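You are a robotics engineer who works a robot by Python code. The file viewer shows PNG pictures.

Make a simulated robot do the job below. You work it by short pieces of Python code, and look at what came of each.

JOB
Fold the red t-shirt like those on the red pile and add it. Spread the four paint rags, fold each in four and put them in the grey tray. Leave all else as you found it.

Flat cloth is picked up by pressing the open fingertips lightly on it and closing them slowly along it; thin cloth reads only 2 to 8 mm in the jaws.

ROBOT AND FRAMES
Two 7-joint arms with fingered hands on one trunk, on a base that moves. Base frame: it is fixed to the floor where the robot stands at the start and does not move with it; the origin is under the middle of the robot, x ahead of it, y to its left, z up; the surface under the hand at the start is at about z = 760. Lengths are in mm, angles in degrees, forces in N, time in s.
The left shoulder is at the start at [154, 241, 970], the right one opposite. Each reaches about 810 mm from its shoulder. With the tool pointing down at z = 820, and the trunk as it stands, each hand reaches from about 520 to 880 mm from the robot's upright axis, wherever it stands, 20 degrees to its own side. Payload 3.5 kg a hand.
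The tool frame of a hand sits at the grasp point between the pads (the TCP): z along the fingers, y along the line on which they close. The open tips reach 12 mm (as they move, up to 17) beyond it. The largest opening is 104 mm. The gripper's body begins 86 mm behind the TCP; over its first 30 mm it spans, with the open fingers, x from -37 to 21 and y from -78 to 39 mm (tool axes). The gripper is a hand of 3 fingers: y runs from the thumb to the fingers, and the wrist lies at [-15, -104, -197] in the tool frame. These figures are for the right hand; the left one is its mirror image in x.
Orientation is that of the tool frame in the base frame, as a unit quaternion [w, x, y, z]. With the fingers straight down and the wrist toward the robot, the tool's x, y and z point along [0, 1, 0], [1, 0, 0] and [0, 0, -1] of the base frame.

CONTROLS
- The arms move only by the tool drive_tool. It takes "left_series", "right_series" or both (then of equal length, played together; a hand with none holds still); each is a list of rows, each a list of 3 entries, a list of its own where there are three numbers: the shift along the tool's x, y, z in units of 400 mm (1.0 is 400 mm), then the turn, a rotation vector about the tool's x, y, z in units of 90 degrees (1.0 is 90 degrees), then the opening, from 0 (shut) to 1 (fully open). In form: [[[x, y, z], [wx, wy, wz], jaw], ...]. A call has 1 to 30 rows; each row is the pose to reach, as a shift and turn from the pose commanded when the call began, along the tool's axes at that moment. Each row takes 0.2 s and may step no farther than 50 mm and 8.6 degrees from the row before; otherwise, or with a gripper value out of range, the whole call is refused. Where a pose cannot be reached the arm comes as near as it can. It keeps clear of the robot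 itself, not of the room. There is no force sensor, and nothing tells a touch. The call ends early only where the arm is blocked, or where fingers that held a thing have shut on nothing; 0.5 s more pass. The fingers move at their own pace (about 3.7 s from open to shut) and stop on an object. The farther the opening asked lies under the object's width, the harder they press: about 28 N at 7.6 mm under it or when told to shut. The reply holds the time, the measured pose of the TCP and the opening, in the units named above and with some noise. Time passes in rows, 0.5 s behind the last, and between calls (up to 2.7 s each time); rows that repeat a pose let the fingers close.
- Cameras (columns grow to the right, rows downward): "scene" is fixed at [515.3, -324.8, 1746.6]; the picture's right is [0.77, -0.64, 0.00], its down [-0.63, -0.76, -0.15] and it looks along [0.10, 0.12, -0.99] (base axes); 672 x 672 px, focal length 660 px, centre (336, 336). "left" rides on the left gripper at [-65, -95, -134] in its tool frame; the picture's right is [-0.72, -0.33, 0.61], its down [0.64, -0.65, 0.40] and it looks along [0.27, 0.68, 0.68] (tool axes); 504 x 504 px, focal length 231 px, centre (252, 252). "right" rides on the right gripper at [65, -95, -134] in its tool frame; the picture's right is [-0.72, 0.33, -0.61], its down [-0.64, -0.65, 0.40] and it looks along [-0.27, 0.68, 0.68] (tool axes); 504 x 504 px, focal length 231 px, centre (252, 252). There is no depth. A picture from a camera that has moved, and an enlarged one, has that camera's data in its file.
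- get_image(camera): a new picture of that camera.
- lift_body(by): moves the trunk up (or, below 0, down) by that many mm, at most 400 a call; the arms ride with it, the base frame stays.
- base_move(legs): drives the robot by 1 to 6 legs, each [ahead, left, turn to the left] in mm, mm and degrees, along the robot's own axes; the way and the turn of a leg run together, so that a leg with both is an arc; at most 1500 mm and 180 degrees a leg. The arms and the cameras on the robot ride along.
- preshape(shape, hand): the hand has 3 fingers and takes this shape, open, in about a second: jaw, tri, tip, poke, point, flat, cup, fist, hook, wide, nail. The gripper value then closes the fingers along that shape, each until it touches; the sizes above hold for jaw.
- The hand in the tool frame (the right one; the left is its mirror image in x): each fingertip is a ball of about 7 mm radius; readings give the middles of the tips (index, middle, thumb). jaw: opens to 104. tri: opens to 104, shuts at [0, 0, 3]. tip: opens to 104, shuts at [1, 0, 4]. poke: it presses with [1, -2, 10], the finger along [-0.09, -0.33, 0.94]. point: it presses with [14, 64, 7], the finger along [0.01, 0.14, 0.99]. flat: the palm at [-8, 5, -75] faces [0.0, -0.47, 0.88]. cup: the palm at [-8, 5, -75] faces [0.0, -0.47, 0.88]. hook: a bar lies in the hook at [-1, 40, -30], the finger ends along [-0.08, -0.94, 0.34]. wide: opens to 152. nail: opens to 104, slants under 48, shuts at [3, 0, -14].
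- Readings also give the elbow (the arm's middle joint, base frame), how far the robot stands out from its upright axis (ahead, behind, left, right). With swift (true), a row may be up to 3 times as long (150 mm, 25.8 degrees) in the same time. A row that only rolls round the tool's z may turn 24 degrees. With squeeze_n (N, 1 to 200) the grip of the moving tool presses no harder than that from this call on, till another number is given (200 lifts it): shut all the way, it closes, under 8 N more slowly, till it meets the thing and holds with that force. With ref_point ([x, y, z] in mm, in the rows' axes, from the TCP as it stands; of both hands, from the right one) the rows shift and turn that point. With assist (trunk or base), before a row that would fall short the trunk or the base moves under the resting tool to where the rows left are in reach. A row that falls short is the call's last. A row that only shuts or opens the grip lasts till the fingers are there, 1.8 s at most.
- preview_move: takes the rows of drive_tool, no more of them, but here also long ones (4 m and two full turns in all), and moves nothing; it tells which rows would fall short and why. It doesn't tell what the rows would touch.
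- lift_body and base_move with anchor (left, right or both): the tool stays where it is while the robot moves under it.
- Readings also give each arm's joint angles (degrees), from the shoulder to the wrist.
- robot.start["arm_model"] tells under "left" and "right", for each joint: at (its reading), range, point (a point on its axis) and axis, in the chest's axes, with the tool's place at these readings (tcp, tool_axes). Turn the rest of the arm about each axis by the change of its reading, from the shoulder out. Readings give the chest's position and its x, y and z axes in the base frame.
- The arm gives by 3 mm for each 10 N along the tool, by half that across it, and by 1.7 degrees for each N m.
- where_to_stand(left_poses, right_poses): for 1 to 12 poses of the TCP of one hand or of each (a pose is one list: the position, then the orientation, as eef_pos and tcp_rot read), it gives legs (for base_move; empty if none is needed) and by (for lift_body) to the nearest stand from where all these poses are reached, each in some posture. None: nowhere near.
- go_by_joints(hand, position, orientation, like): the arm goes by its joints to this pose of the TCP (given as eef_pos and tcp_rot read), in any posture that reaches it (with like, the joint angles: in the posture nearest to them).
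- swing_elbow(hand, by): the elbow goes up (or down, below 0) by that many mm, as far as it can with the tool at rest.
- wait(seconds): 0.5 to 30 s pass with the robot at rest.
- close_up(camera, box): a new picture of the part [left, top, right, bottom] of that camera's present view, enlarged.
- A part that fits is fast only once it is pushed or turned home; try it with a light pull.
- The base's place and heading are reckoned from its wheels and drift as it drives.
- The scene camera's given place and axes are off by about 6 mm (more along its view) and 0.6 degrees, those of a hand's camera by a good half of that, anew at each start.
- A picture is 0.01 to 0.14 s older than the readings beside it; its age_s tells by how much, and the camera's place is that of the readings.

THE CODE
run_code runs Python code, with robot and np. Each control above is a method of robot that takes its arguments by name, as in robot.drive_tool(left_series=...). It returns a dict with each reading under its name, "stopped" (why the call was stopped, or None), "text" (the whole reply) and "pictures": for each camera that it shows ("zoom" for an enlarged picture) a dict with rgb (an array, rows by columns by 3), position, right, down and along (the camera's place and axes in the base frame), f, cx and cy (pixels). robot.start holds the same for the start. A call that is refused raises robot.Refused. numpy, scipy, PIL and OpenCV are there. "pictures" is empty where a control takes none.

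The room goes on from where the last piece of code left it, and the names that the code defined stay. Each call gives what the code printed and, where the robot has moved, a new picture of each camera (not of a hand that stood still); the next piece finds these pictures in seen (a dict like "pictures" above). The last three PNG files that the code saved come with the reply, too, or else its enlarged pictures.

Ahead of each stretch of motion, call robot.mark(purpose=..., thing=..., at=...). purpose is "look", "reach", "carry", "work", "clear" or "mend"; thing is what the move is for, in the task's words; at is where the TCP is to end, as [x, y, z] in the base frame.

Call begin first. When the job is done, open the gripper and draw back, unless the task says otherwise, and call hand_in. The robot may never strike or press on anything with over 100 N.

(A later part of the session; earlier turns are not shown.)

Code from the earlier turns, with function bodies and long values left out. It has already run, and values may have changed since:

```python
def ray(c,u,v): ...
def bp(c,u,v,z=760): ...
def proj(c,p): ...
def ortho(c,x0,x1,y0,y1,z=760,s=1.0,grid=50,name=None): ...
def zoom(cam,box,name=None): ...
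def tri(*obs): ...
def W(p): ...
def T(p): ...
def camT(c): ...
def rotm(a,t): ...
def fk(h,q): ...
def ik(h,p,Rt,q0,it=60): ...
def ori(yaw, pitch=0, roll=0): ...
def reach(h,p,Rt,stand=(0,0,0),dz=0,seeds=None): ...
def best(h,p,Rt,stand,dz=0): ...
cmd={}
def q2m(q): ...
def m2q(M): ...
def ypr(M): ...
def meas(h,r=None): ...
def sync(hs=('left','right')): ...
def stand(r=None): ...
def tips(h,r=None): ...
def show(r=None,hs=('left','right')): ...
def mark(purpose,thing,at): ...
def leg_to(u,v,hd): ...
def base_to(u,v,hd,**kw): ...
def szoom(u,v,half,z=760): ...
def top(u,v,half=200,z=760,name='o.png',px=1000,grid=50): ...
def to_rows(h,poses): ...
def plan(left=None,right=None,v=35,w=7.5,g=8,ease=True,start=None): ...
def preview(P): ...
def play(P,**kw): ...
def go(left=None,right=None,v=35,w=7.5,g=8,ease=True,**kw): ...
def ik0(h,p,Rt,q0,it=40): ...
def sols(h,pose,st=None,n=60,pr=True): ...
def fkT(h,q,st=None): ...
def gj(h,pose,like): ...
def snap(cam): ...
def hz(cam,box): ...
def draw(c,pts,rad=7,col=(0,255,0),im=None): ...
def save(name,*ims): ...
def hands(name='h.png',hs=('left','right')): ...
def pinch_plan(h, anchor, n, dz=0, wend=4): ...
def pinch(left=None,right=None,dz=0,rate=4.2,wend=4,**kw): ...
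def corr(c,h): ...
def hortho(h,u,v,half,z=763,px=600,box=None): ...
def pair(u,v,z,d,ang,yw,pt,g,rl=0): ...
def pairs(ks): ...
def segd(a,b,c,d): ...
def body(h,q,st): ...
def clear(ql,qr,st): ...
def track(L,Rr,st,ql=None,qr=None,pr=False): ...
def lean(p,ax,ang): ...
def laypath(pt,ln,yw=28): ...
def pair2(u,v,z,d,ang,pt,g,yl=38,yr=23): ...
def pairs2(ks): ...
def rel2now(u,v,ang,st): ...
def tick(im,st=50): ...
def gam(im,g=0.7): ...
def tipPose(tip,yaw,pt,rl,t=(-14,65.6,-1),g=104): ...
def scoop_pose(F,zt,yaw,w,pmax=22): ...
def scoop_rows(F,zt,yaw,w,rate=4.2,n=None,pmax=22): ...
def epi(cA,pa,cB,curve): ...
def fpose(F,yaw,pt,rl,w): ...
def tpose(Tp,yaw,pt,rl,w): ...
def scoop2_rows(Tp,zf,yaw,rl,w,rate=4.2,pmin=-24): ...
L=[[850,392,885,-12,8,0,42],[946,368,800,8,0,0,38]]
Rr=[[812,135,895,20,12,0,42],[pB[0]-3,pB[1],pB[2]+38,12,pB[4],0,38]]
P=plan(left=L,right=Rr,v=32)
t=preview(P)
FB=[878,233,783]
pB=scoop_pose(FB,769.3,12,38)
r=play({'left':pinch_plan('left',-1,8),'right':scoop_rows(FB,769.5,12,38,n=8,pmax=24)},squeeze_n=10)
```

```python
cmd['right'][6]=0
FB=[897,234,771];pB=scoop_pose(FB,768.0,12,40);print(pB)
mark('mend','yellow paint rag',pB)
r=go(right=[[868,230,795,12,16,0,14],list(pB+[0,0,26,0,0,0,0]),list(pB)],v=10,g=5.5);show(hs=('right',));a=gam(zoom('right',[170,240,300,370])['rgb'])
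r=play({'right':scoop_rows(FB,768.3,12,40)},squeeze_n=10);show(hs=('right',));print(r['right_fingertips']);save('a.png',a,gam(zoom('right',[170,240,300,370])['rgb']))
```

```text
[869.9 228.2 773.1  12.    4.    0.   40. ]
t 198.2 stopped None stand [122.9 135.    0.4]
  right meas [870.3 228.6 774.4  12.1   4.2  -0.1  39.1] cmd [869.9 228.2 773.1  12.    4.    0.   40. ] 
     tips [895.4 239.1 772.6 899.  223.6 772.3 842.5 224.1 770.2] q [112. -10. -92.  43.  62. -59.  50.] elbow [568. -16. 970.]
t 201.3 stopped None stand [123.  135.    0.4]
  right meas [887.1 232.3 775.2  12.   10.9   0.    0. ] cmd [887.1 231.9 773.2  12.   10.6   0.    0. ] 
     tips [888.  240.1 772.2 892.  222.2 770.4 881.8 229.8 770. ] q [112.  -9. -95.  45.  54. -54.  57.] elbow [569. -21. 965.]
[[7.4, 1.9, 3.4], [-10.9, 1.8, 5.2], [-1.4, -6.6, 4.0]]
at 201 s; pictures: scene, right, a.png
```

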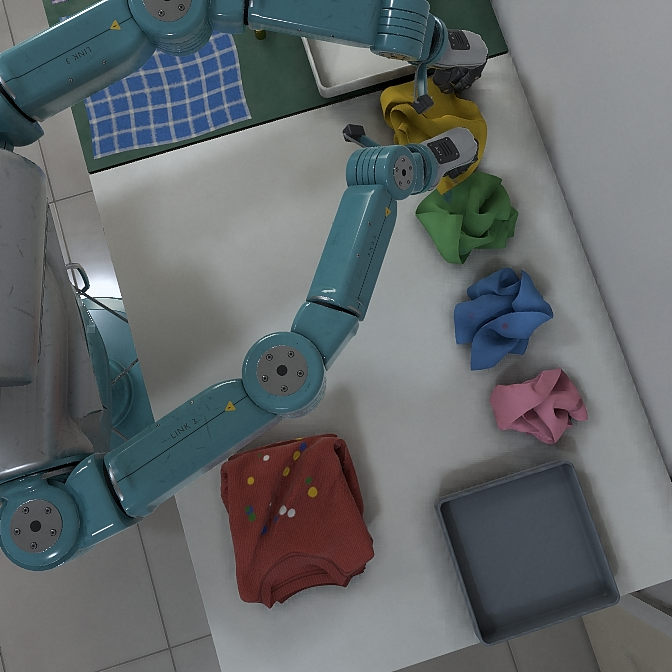

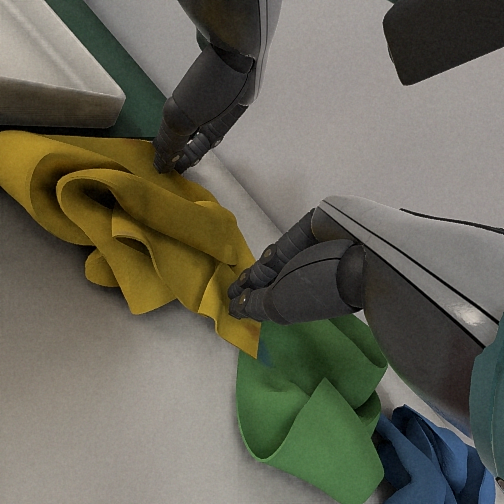

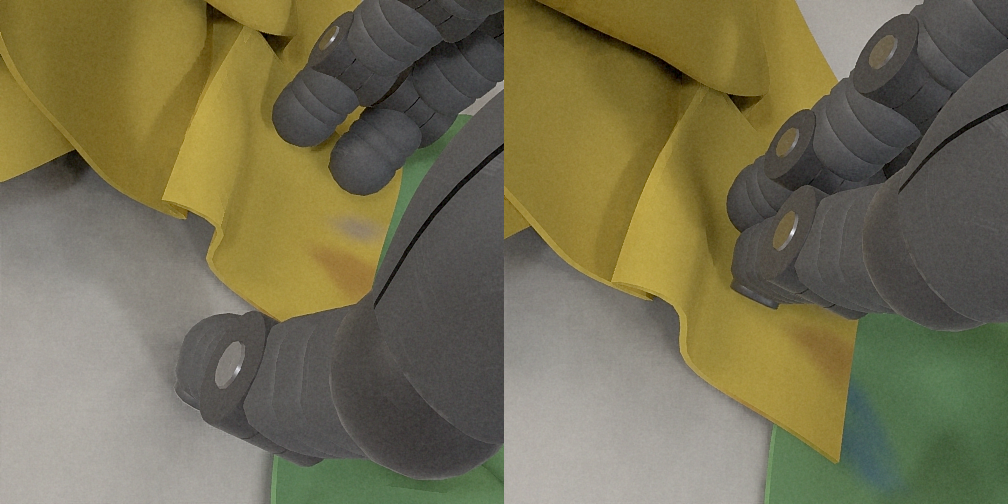

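```python
cmd['right'][6]=0
FB=[898,234,768.5];pB=scoop_pose(FB,765.3,12,38);print(pB)
r=go(right=[[884,231,783,12,8,0,10],list(pB+[0,0,12,0,0,0,0]),list(pB)],v=8,g=5.5);show(hs=('right',));print(r['right_fingertips']);a=gam(zoom('right',[170,240,300,370])['rgb'])
r=play({'right':scoop_rows(FB,765.5,12,38,pmax=8)},squeeze_n=10);show(hs=('right',));print(r['right_fingertips']);save('a.png',a,gam(zoom('right',[170,240,300,370])['rgb']))
```

```text
[871.9 228.4 770.5  12.    4.3   0.   38. ]
t 203.8 stopped None stand [122.9 135.    0.4]
  right meas [871.2 229.2 774.   12.1   4.5   0.1  38. ] cmd [871.9 228.4 770.5  12.    4.3   0.   38. ] 
     tips [895.1 240.8 772.2 898.9 223.3 771.6 846.4 224.1 768.9] q [112. -10. -91.  42.  60. -59.  50.] elbow [568. -16. 968.]
[[6.4, 25.5, 3.8], [-11.5, 25.5, 4.4], [0.2, -25.7, 3.1]]
t 206.7 stopped None stand [123.  135.    0.4]
  right meas [888.1 232.5 771.8  12.1   8.   -0.1   8.1] cmd [888.3 231.9 771.1  12.    8.    0.    0. ] 
     tips [896.4 239.1 769.8 899.5 223.6 769.6 884.1 232.7 769.4] q [111. -12. -92.  38.  58. -55.  50.] elbow [565.  -6. 962.]
[[4.7, 9.2, 3.3], [-11.1, 8.9, 3.5], [1.0, -4.1, 1.8]]
at 207 s; pictures: scene, right, a.png
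```

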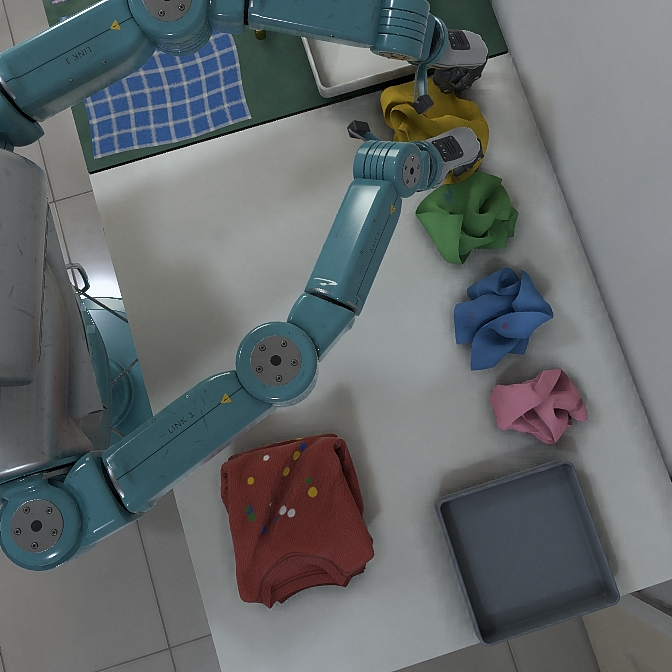

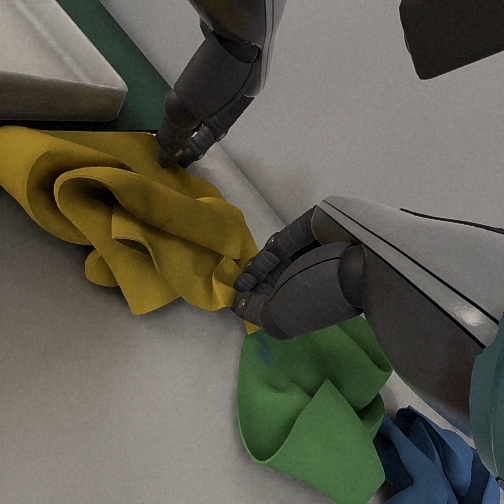

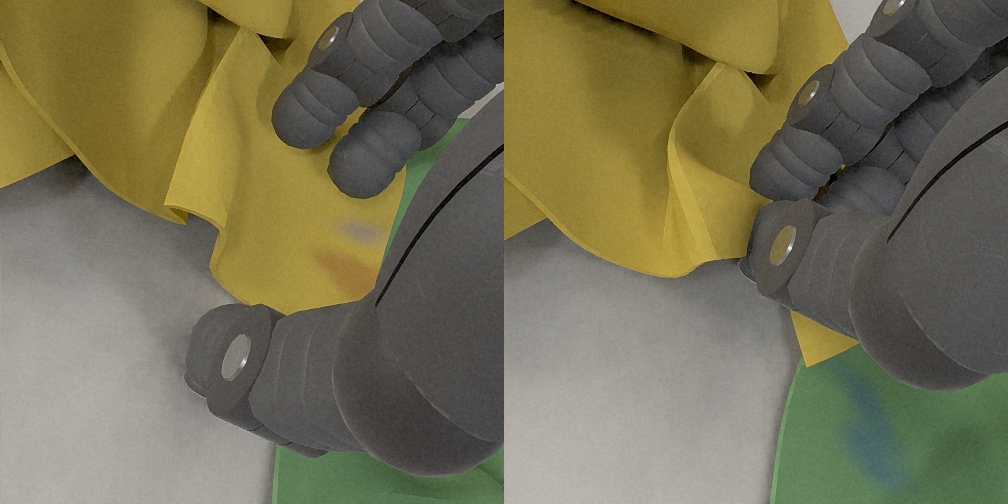

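```python
mark('work','yellow paint rag',[870,225,860])
r=go(left=[[933,358,800,6,2,0,0],[915,362,850,0,6,0,0]],right=[[887,231,800,12,8,0,0],[878,222,850,14,8,0,0]],v=12);show();hands()
```

```text
t 208.8 stopped None stand [123.  135.    0.4]
  left meas [914.8 362.3 849.6   0.    6.1  -0.3   7.6] cmd [915. 362. 850.  -0.   6.   0.   0.] 
     tips [923.8 356.5 847.8 924.4 373.3 847.1 908.6 361.2 848.4] q [ 127.   29. -105.   64.   78.  -53.   42.] elbow [ 541.  506. 1034.]
  right meas [877.9 222.3 849.8  13.9   8.2  -0.2   4.6] cmd [878. 222. 850.  14.   8.   0.   0.] 
     tips [886.2 230.1 846.8 887.4 213.1 847.6 874.  222.4 847.4] q [119.  -7. -89.  47.  63. -62.  48.] elbow [ 570.  -33. 1005.]
at 209 s; pictures: scene, right, left, h.png
```

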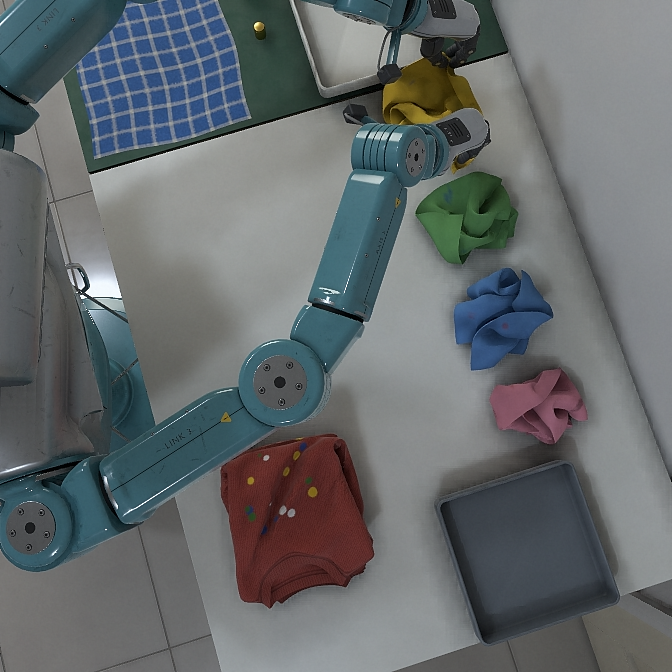

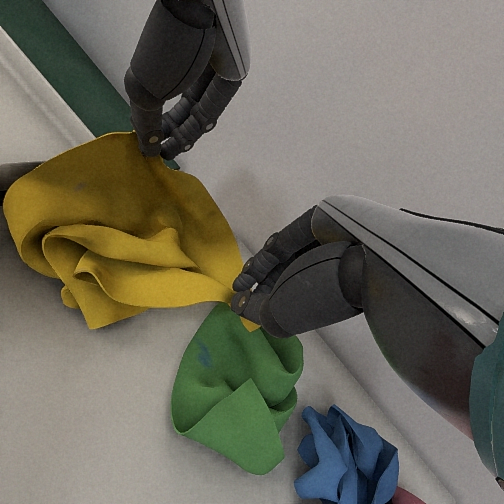

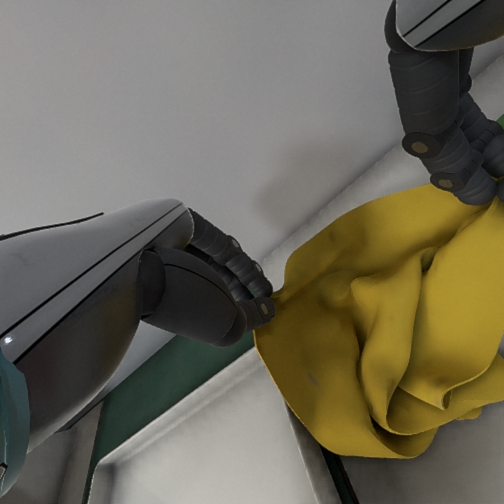

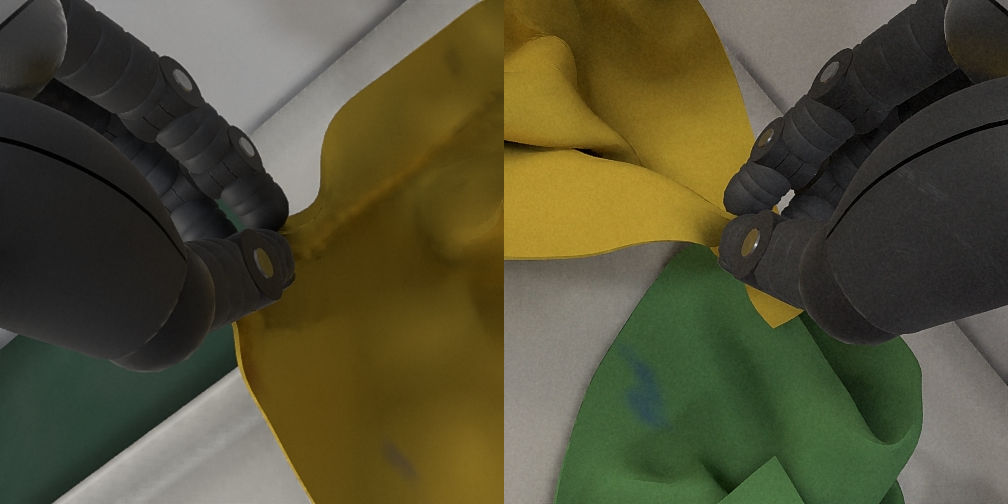

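```python
L=[[870,340,960,-8,8,0,0],[810,262,1060,-15,10,0,0]];Rr=[[850,185,960,15,8,0,0],[810,80,1060,15,10,0,0]]
P=plan(left=L,right=Rr,v=32);t=preview(P);print(t[:200])
if 'short' not in t:
    mark('work','yellow paint rag',Rr[-1]);r=play(P);show();save('a.png',szoom(800,170,130,z=950)['rgb'])
```

```text
every row is in reach
left fingertips at the last pose, as now bent (base frame): [[852.0, -81.0, 1058.0], [863.0, -67.0, 1058.0], [843.0, -68.0, 1057.0]]
right fingertips at the last pose, as now ben
t 211.6 stopped None stand [123.  135.    0.4]
  left meas [ 809.9  262.6 1059.2  -15.    10.1   -0.1    7.6] cmd [ 810.  262. 1060.  -15.   10.    0.    0.] 
     tips [ 817.2  254.6 1058.   822.2  270.7 1057.5  803.8  263.1 1057.6] q [148.  28. -95.  76.  92. -70.  36.] elbow [ 498.  499. 1134.]
  right meas [ 809.5   80.9 1060.4   15.1    9.9   -0.2    4.6] cmd [ 810.   80. 1060.   15.   10.    0.    0.] 
     tips [ 817.7   88.9 1057.7  819.2   71.9 1058.4  805.6   80.8 1057.9] q [137.  19. -76.  73.  76. -82.  40.] elbow [ 541. -169. 1101.]
at 212 s; pictures: scene, right, left, a.png
```

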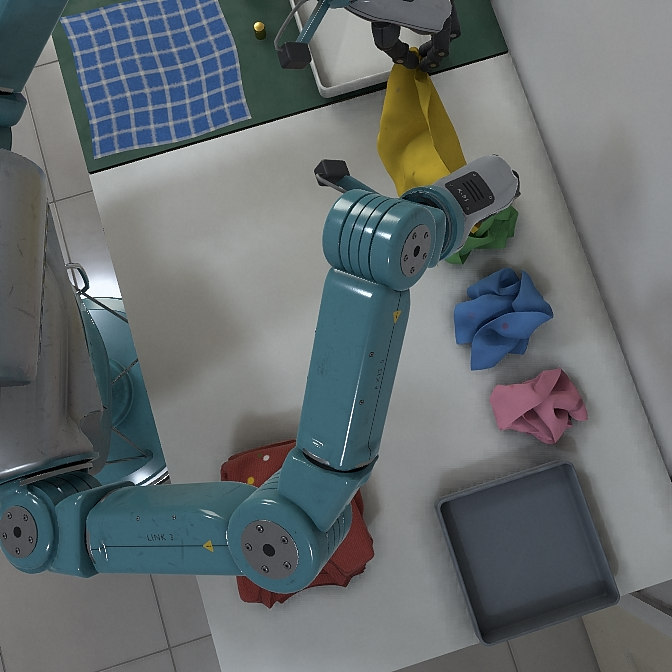

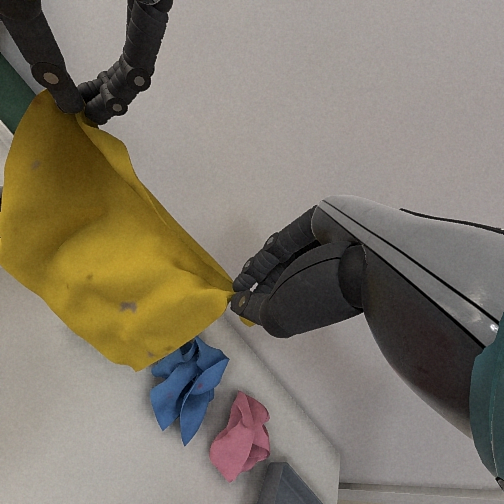

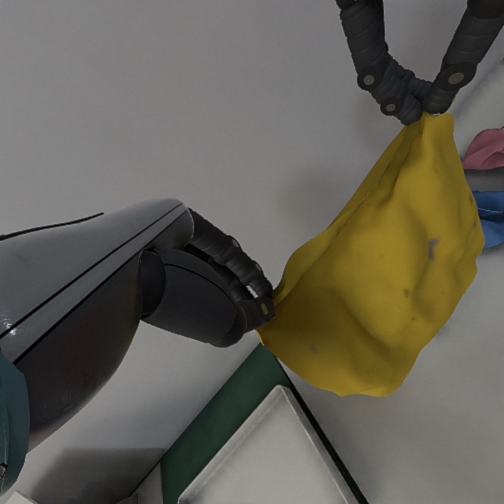

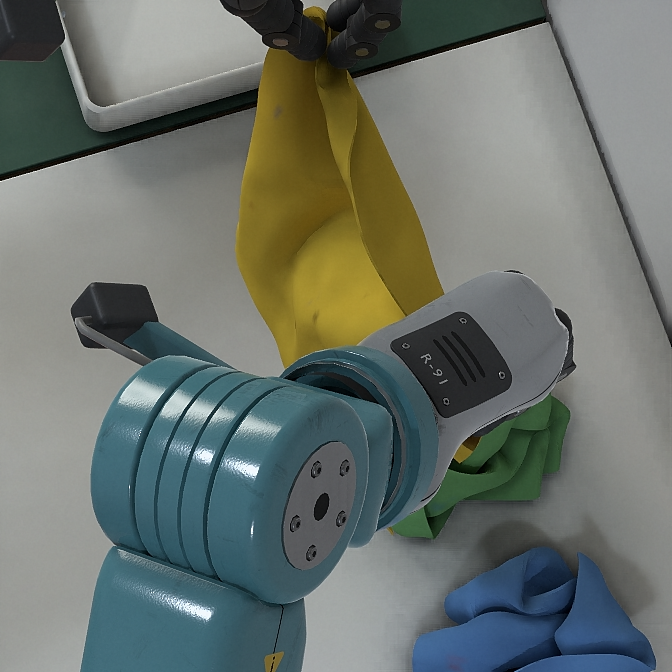

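```python
a=corr(hz('left',[220,105,504,400]),'left');b=corr(hz('right',[0,85,290,375]),'right');save('a.png',tick(a['rgb']),tick(b['rgb']));print(a['rgb'].shape,b['rgb'].shape)
```

```text
(504, 504, 3) (504, 504, 3)
at 214 s; pictures: a.png
```

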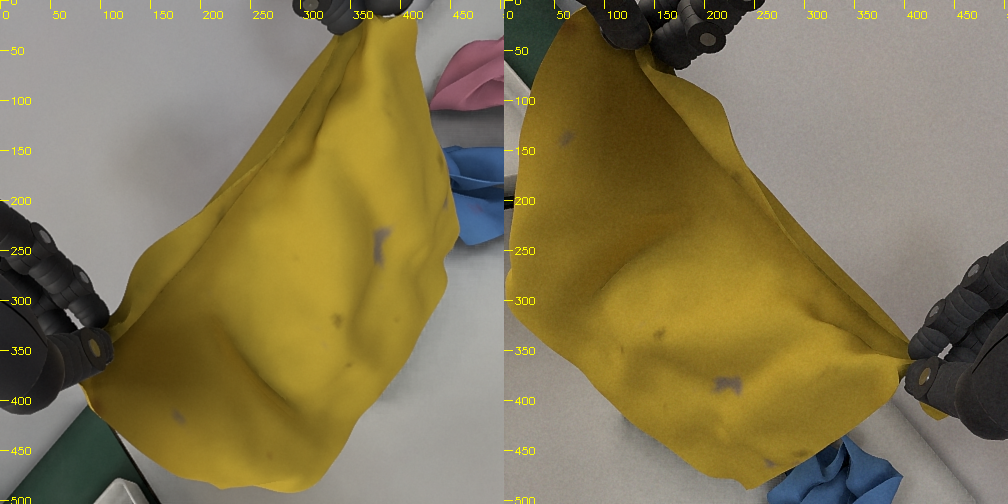

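```python
for n,o in {'ridge':((219,210),(233,177)),'grey':((380,245),(224,385)),'brown':((337,320),(155,334)),'dot':((349,365),(118,350)),'dot2':((397,320),(161,407)),'grey2':((179,417),(62,138)),'cornerR':((460,232),(245,489)),'cornerR2':((447,285),(200,473)),'cornerL':((318,487),(3,305))}.items(): print(n,tri((a,*o[0]),(b,*o[1])))
```

```text
ridge (array([ 793.7,  188.3, 1063.1]), [0.3, 0.3])
grey (array([791.1, 135.8, 963.5]), [0.7, 0.7])
brown (array([786.7, 178.5, 954.4]), [0.7, 0.7])
dot (array([782.9, 189.6, 919.7]), [0.9, 0.9])
dot2 (array([783.7, 151.5, 910.1]), [0.8, 0.8])
grey2 (array([792.3, 267.5, 996.2]), [1.4, 1.4])
cornerR (array([793.8,  82.2, 897.9]), [0.2, 0.2])
cornerR2 (array([788.9, 107.4, 876.2]), [0.4, 0.4])
cornerL (array([769.7, 255. , 878.3]), [2.2, 2.2])
at 214 s; pictures: none, as the robot has not moved
```

```python
mark('work','yellow paint rag',[520,60,1010])
r=base_to(30,120,0);show(hs=())
L,Rr=pairs([(610,150,1045,184,0,17,5,0),(515,150,1010,184,0,20,-4,0)])
P=plan(left=L,right=Rr,v=30);t=preview(P);print(t[:200])
if 'short' not in t:
    r=play(P);show();save('a.png',szoom(520,150,130,z=900)['rgb'])
```

```text
t 215.2 stopped None stand [ 27.8 128.6  -0.1]
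every row is in reach
left fingertips at the last pose, as now bent (base frame): [[571.0, 14.0, 1006.0], [582.0, 26.0, 1006.0], [563.0, 28.0, 1009.0]]
right fingertips at the last pose, as now bent (
t 218.6 stopped None stand [ 27.5 128.6  -0.1]
  left meas [ 514.6  241.6 1010.   -19.7   -3.9   -0.     6.7] cmd [ 515.  242. 1010.  -20.   -4.    0.    0.] 
     tips [ 520.2  233.3 1005.9  525.4  248.8 1007.1  508.4  242.7 1009.9] q [150.  42. -84. 115. 102. -87.  58.] elbow [ 370.  544. 1125.]
  right meas [ 514.6   58.  1010.4   20.1   -3.8   -0.     4.6] cmd [ 515.   58. 1010.   20.   -4.    0.    0.] 
     tips [ 521.2   66.4 1005.4  524.4   49.6 1006.8  510.3   57.5 1008.9] q [138.  30. -69. 112.  94. -98.  64.] elbow [ 423. -244. 1101.]
at 219 s; pictures: scene, right, left, a.png
```

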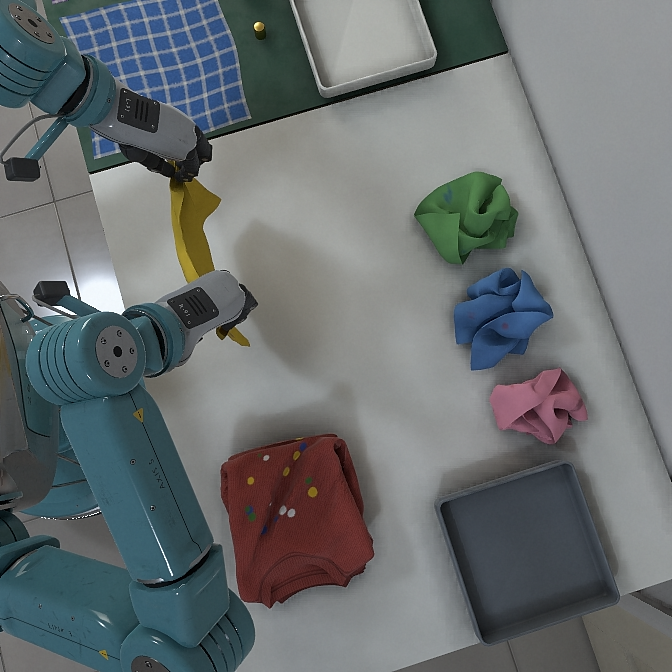

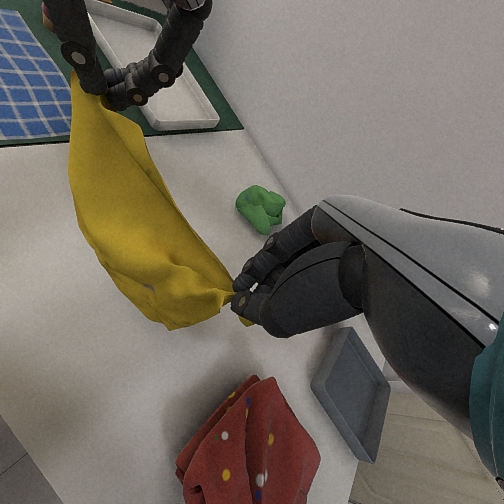

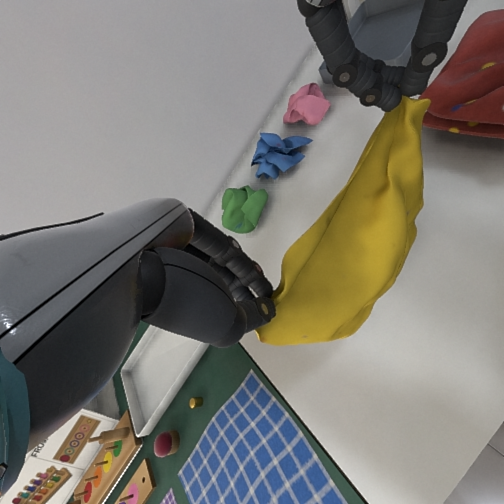

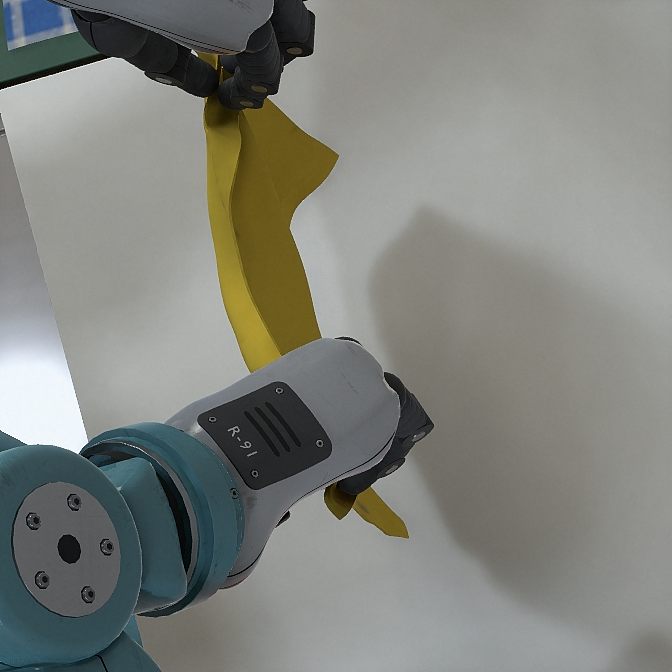

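```python
L,Rr=pairs([(512,150,965,184,0,20,-4,0),(530,150,938,184,0,20,-4,0),(590,150,915,184,0,18,-4,0),(645,150,868,185,0,16,-3,0),(705,150,812,186,0,15,-2,0),(748,150,781,186,0,15,0,0)])
P=plan(left=L,right=Rr,v=22);t=preview(P);print(t[:200])
if 'short' not in t:
    mark('work','yellow paint rag',Rr[-1]);r=play(P);show();top(660,150,180,z=763)
```

```text
every row is in reach
left fingertips at the last pose, as now bent (base frame): [[786.0, -74.0, 778.0], [796.0, -61.0, 778.0], [778.0, -62.0, 780.0]]
right fingertips at the last pose, as now bent (
t 224.6 stopped None stand [ 27.5 128.6  -0.1]
  left meas [747.  242.7 781.4 -15.    0.1   0.1   6.7] cmd [748. 243. 781. -15.  -0.   0.   0.] 
     tips [753.5 234.8 777.9 757.3 250.7 779.  740.7 243.2 780.9] q [ 120.   29. -101.   82.   72.  -56.   46.] elbow [ 456.  485. 1003.]
  right meas [748.3  56.9 781.9  15.2  -0.1  -0.1   4.6] cmd [748.  57. 781.  15.  -0.   0.   0.] 
     tips [755.9  64.7 777.5 757.6  47.8 778.7 744.1  56.8 780.1] q [111.  21. -86.  77.  63. -65.  46.] elbow [ 472. -199.  967.]
at 225 s; pictures: scene, right, left, o.png
```

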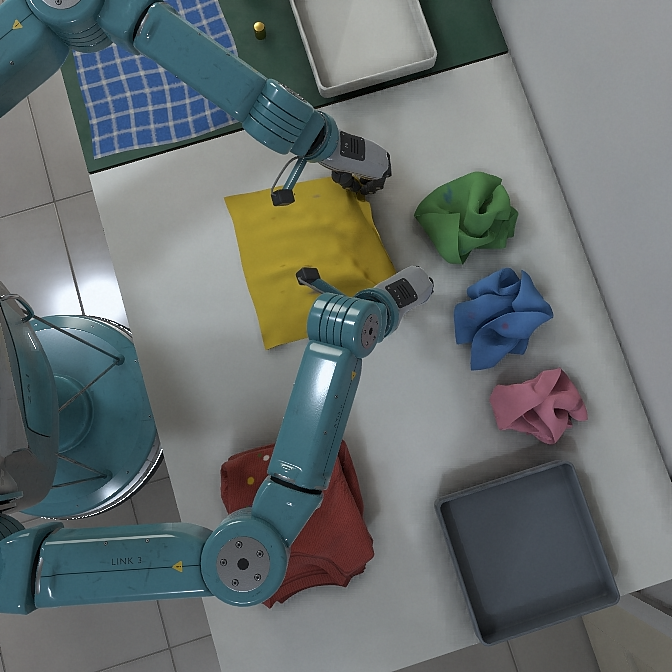

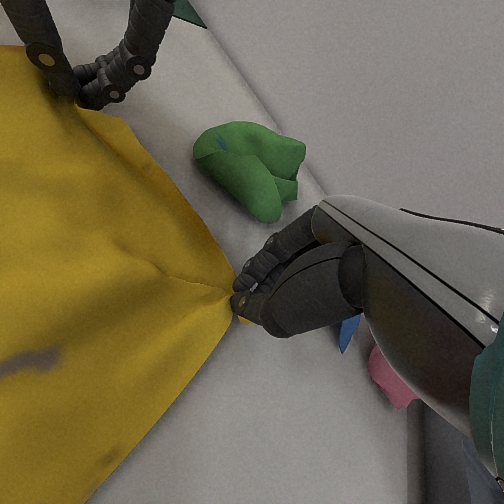

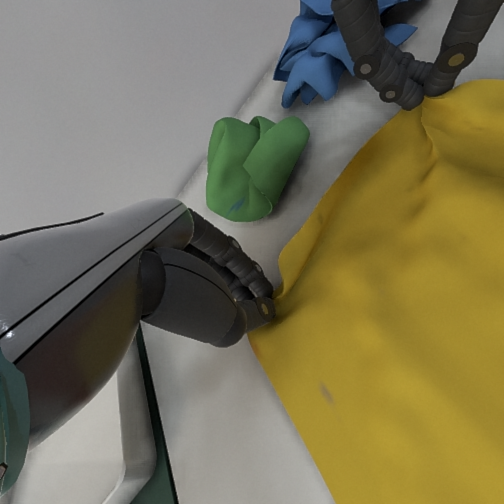

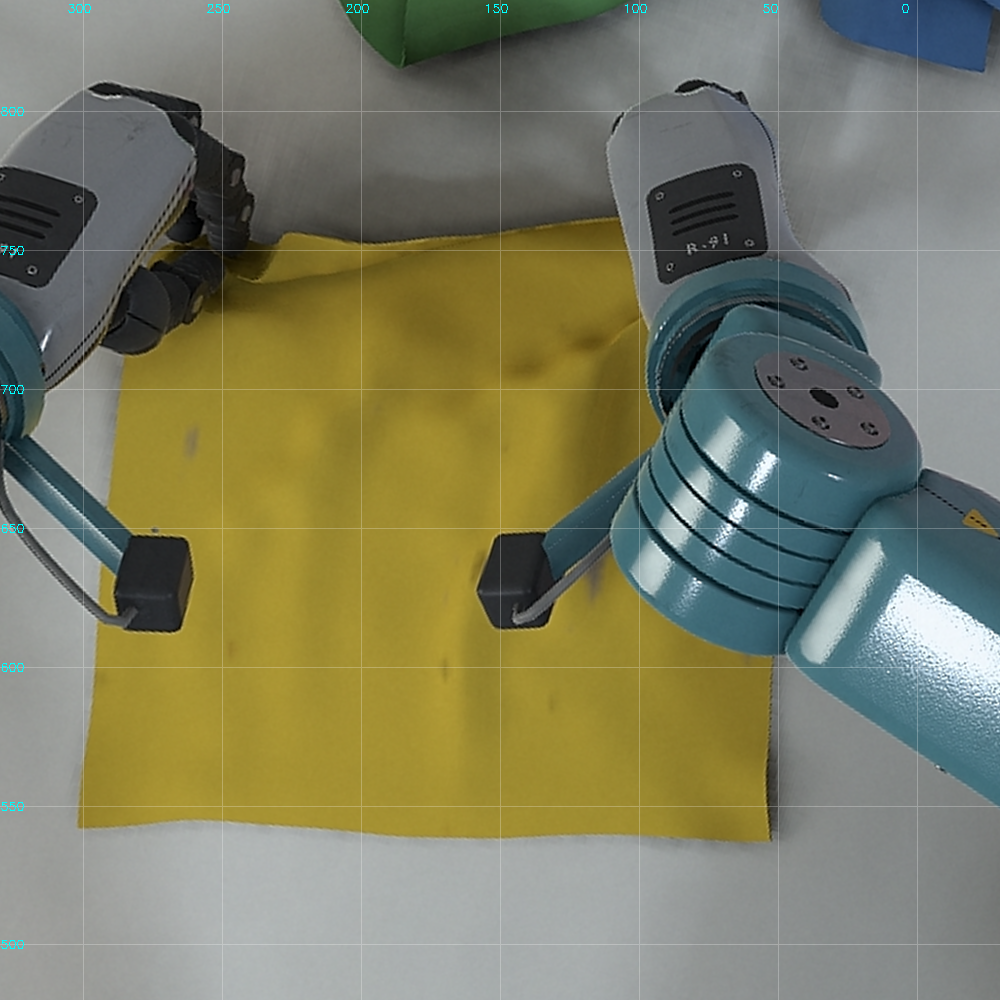

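```python
L,Rr=pairs([(748,150,777,186,0,15,0,0),(760,150,777,180,0,15,0,26),(778,150,781,186,0,15,0,32),(770,152,830,200,0,18,0,36)])
mark('clear','yellow paint rag',Rr[-1]);r=go(left=L,right=Rr,v=14,g=5.5)
L=[[660,272,850,-28,2,0,38],[562,280,797,-35,1,0,38]];Rr=[[660,62,850,28,2,0,38],[558,70,797,35,1,0,38]]
mark('reach','yellow paint rag',Rr[-1]);r=go(left=L,right=Rr,v=35);show();top(660,170,180,z=763)
save('a.png',hortho('left',570,275,60,z=762.5),hortho('right',565,75,60,z=762.5))
```

```text
t 229.8 stopped None stand [ 27.5 128.6  -0.1]
  left meas [560.9 279.4 797.4 -34.8   1.    0.2  37.3] cmd [562. 280. 797. -35.   1.   0.  38.] 
     tips [578.5 259.2 793.5 588.2 274.  793.4 540.6 294.3 794. ] q [124.  58. -99. 129.  70. -58.  44.] elbow [ 360.  605. 1004.]
  right meas [557.6  69.8 798.   34.8   0.9  -0.   38.6] cmd [558.  70. 797.  35.   1.   0.  38.] 
     tips [575.5  89.3 794.3 585.3  75.7 795.  536.2  55.  795.5] q [113.  38. -86. 125.  62. -71.  57.] elbow [ 436. -280.  976.]
at 230 s; pictures: scene, right, left, o.png, a.png
```

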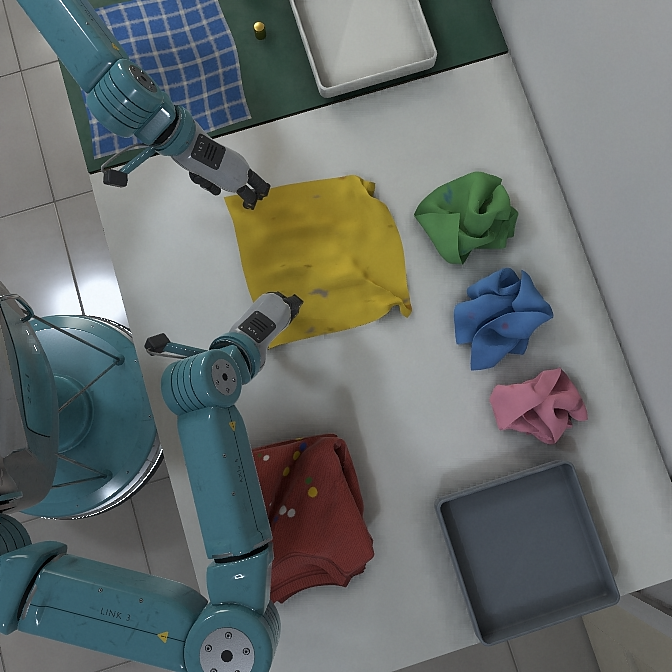

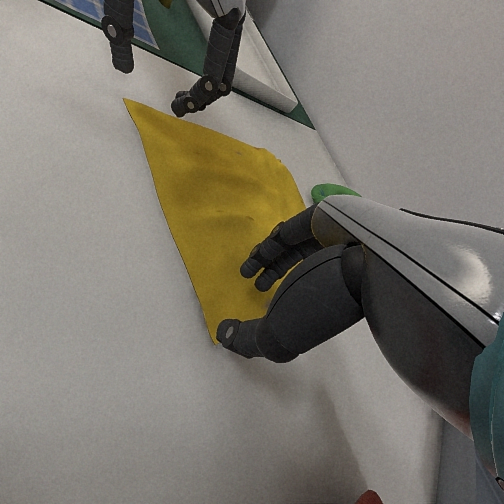

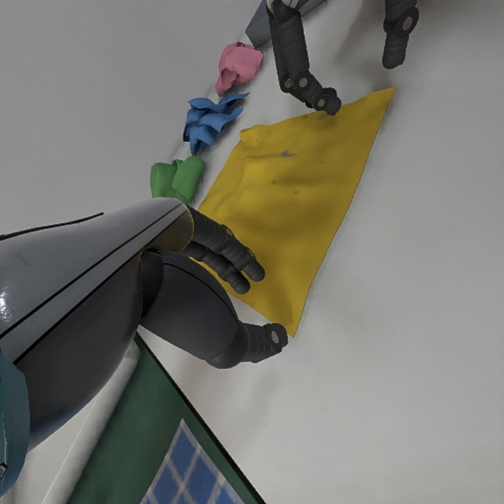

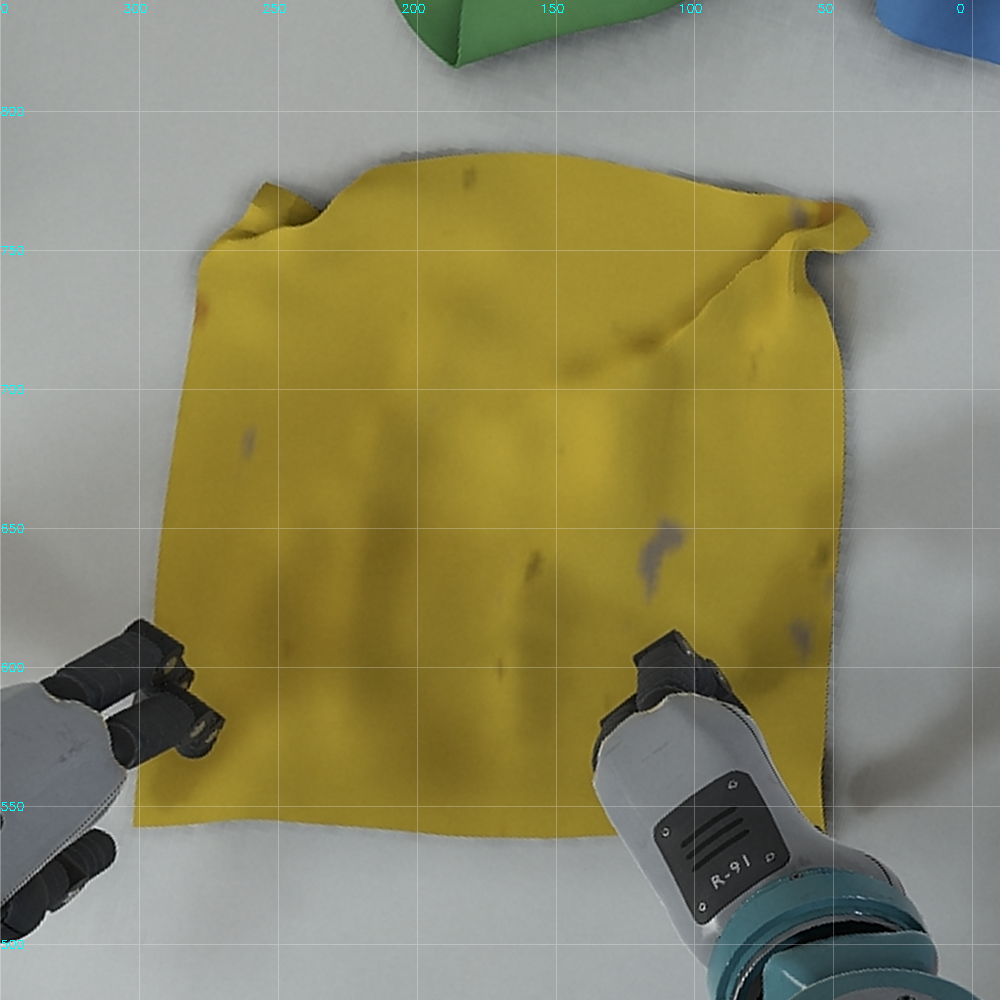

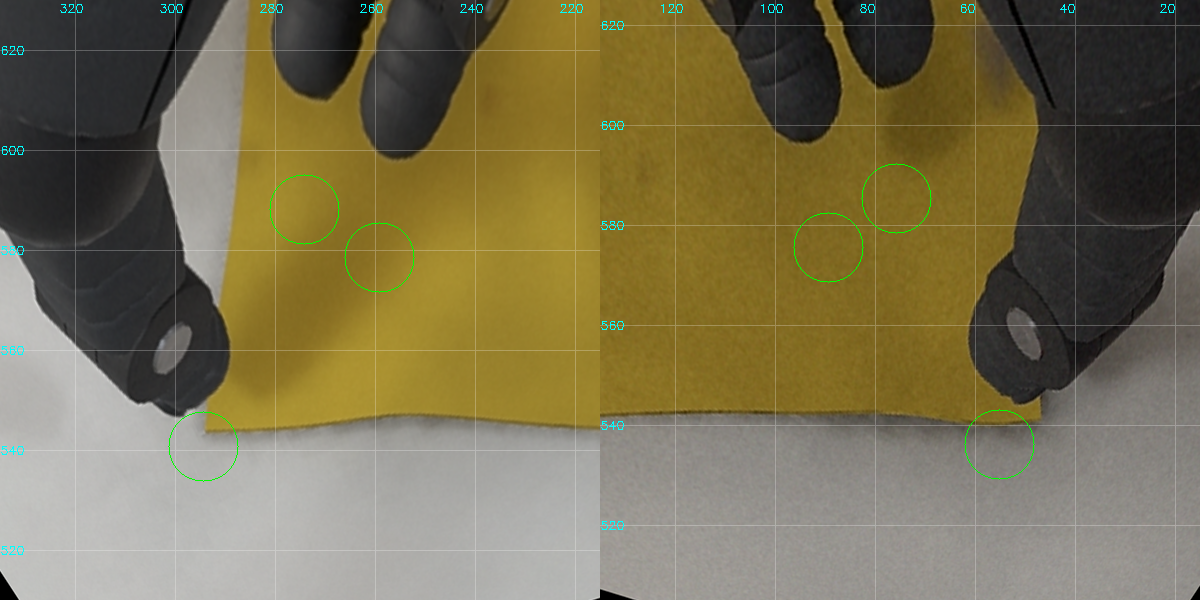

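```python
r=go(left=[[560,272,786,-14,2,0,38],[560,271.5,769,-12,2,0,38]],right=[[557,69.5,786,14,2,0,38],[557,69.5,769,12,2,0,38]],v=9);show()
r=pinch(left=1,right=1,dz=-0.6,squeeze_n=8);show();print(r['left_fingertips'],r['right_fingertips']);hands()
```

```text
t 231.4 stopped None stand [ 27.5 128.6  -0.1]
  left meas [559.5 271.  773.1 -11.7   2.2  -0.1  38.4] cmd [560.  271.5 769.  -12.    2.    0.   38. ] 
     tips [583.6 259.2 769.8 586.7 276.7 769.5 534.1 277.  770.4] q [ 121.   51. -101.  134.   53.  -73.   80.] elbow [391. 580. 998.]
  right meas [556.4  69.8 772.6  12.1   2.1   0.   39.1] cmd [557.   69.5 769.   12.    2.    0.   38. ] 
     tips [580.5  80.9 769.5 584.3  64.7 770.2 530.3  64.8 768.9] q [110.  31. -90. 128.  50. -86.  85.] elbow [ 453. -248.  964.]
t 234.2 stopped None stand [ 27.5 128.6  -0.1]
  left meas [576.5 267.4 771.1 -11.7   2.5  -0.   14.5] cmd [576.6 268.  769.  -12.    2.    0.    0. ] 
     tips [584.1 259.  769.5 590.9 275.3 769.7 569.3 268.2 771. ] q [ 120.   49. -100.  130.   52.  -72.   78.] elbow [397. 574. 996.]
  right meas [573.1  72.9 771.   12.2   2.2  -0.   10.3] cmd [573.6  73.  769.   12.    2.    0.    0. ] 
     tips [580.7  79.4 769.4 584.5  64.4 768.2 567.1  72.6 769.8] q [110.  31. -90. 124.  50. -85.  83.] elbow [ 455. -245.  962.]
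[[-6.7, 9.1, 2.0], [10.7, 12.4, 1.9], [-0.7, -7.2, -0.2]] [[4.7, 8.8, 1.9], [-10.7, 9.3, 3.2], [1.0, -5.9, 1.0]]
at 234 s; pictures: scene, right, left, h.png
```

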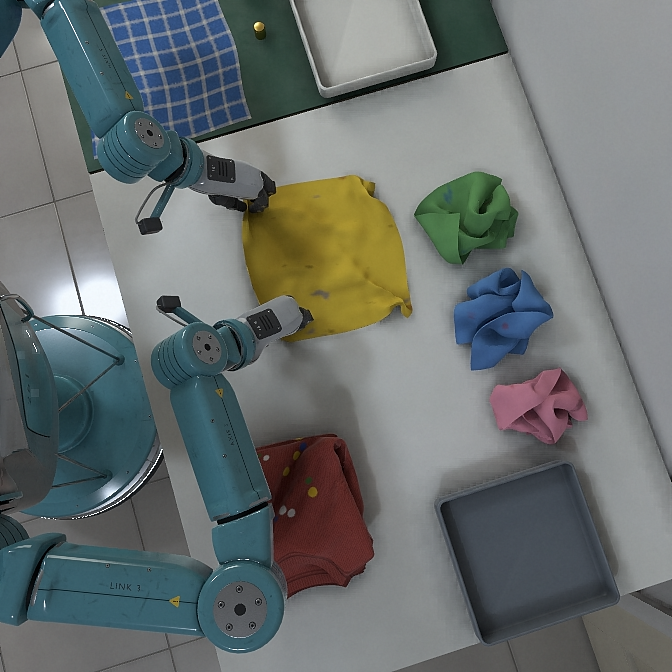

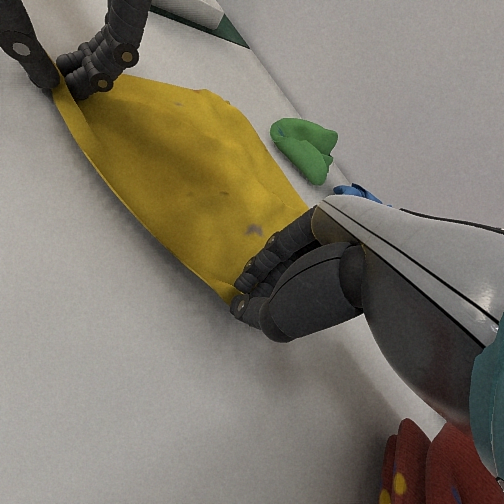

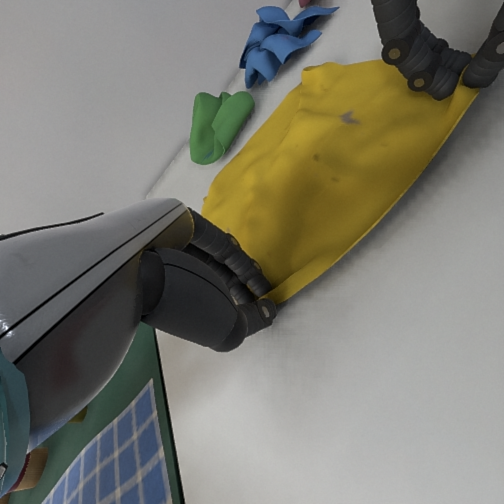

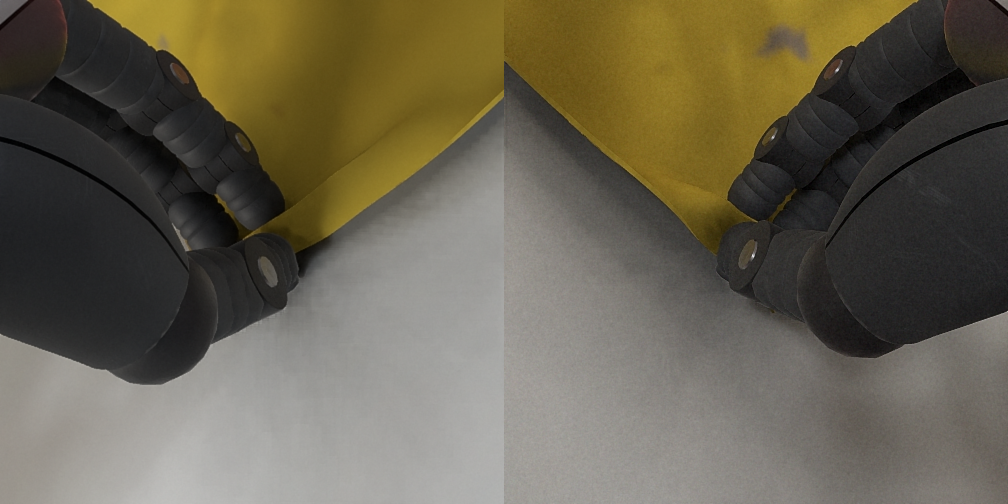

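```python
L=[[590,266,800,-11,1,0,0],[625,260,834,-9,0,0,0],[662,254,847,-7,-2,0,0],[705,248,825,-6,-6,0,0],[741,243,783,-6,-8,0,0]]
Rr=[[587,71,800,11,1,0,0],[622,66,834,8,0,0,0],[659,61,847,5,-2,0,0],[701,56,825,4,-6,0,0],[737,52,783,4,-8,0,0]]
P=plan(left=L,right=Rr,v=18);t=preview(P);print(t[:200],track(L[-1:],Rr[-1:],stand()))
if 'short' not in t:
    mark('work','yellow paint rag',Rr[-1]);r=play(P);show();hands();top(700,160,160,z=765)
```

```text
every row is in reach
left fingertips at the last pose, as now bent (base frame): [[782.0, -71.0, 780.0], [792.0, -57.0, 780.0], [771.0, -59.0, 783.0]]
right fingertips at the last pose, as now bent ( (0, 38, 19)
t 237.8 stopped None stand [ 27.5 128.6  -0.1]
  left meas [740.5 242.7 783.1  -5.8  -7.8  -0.    6. ] cmd [741. 243. 783.  -6.  -8.   0.   0.] 
     tips [747.1 236.5 779.6 748.3 253.1 778.6 733.1 241.8 782.4] q [118.  24. -96.  75.  75. -68.  49.] elbow [ 466.  462. 1000.]
  right meas [737.   52.  783.8   4.2  -8.   -0.1   3.7] cmd [737.  52. 783.   4.  -8.   0.   0.] 
     tips [744.4  58.7 779.4 743.8  41.5 778.1 729.3  52.3 783.2] q [111.  17. -84.  71.  65. -77.  52.] elbow [ 477. -177.  970.]
at 238 s; pictures: scene, right, left, h.png, o.png
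```

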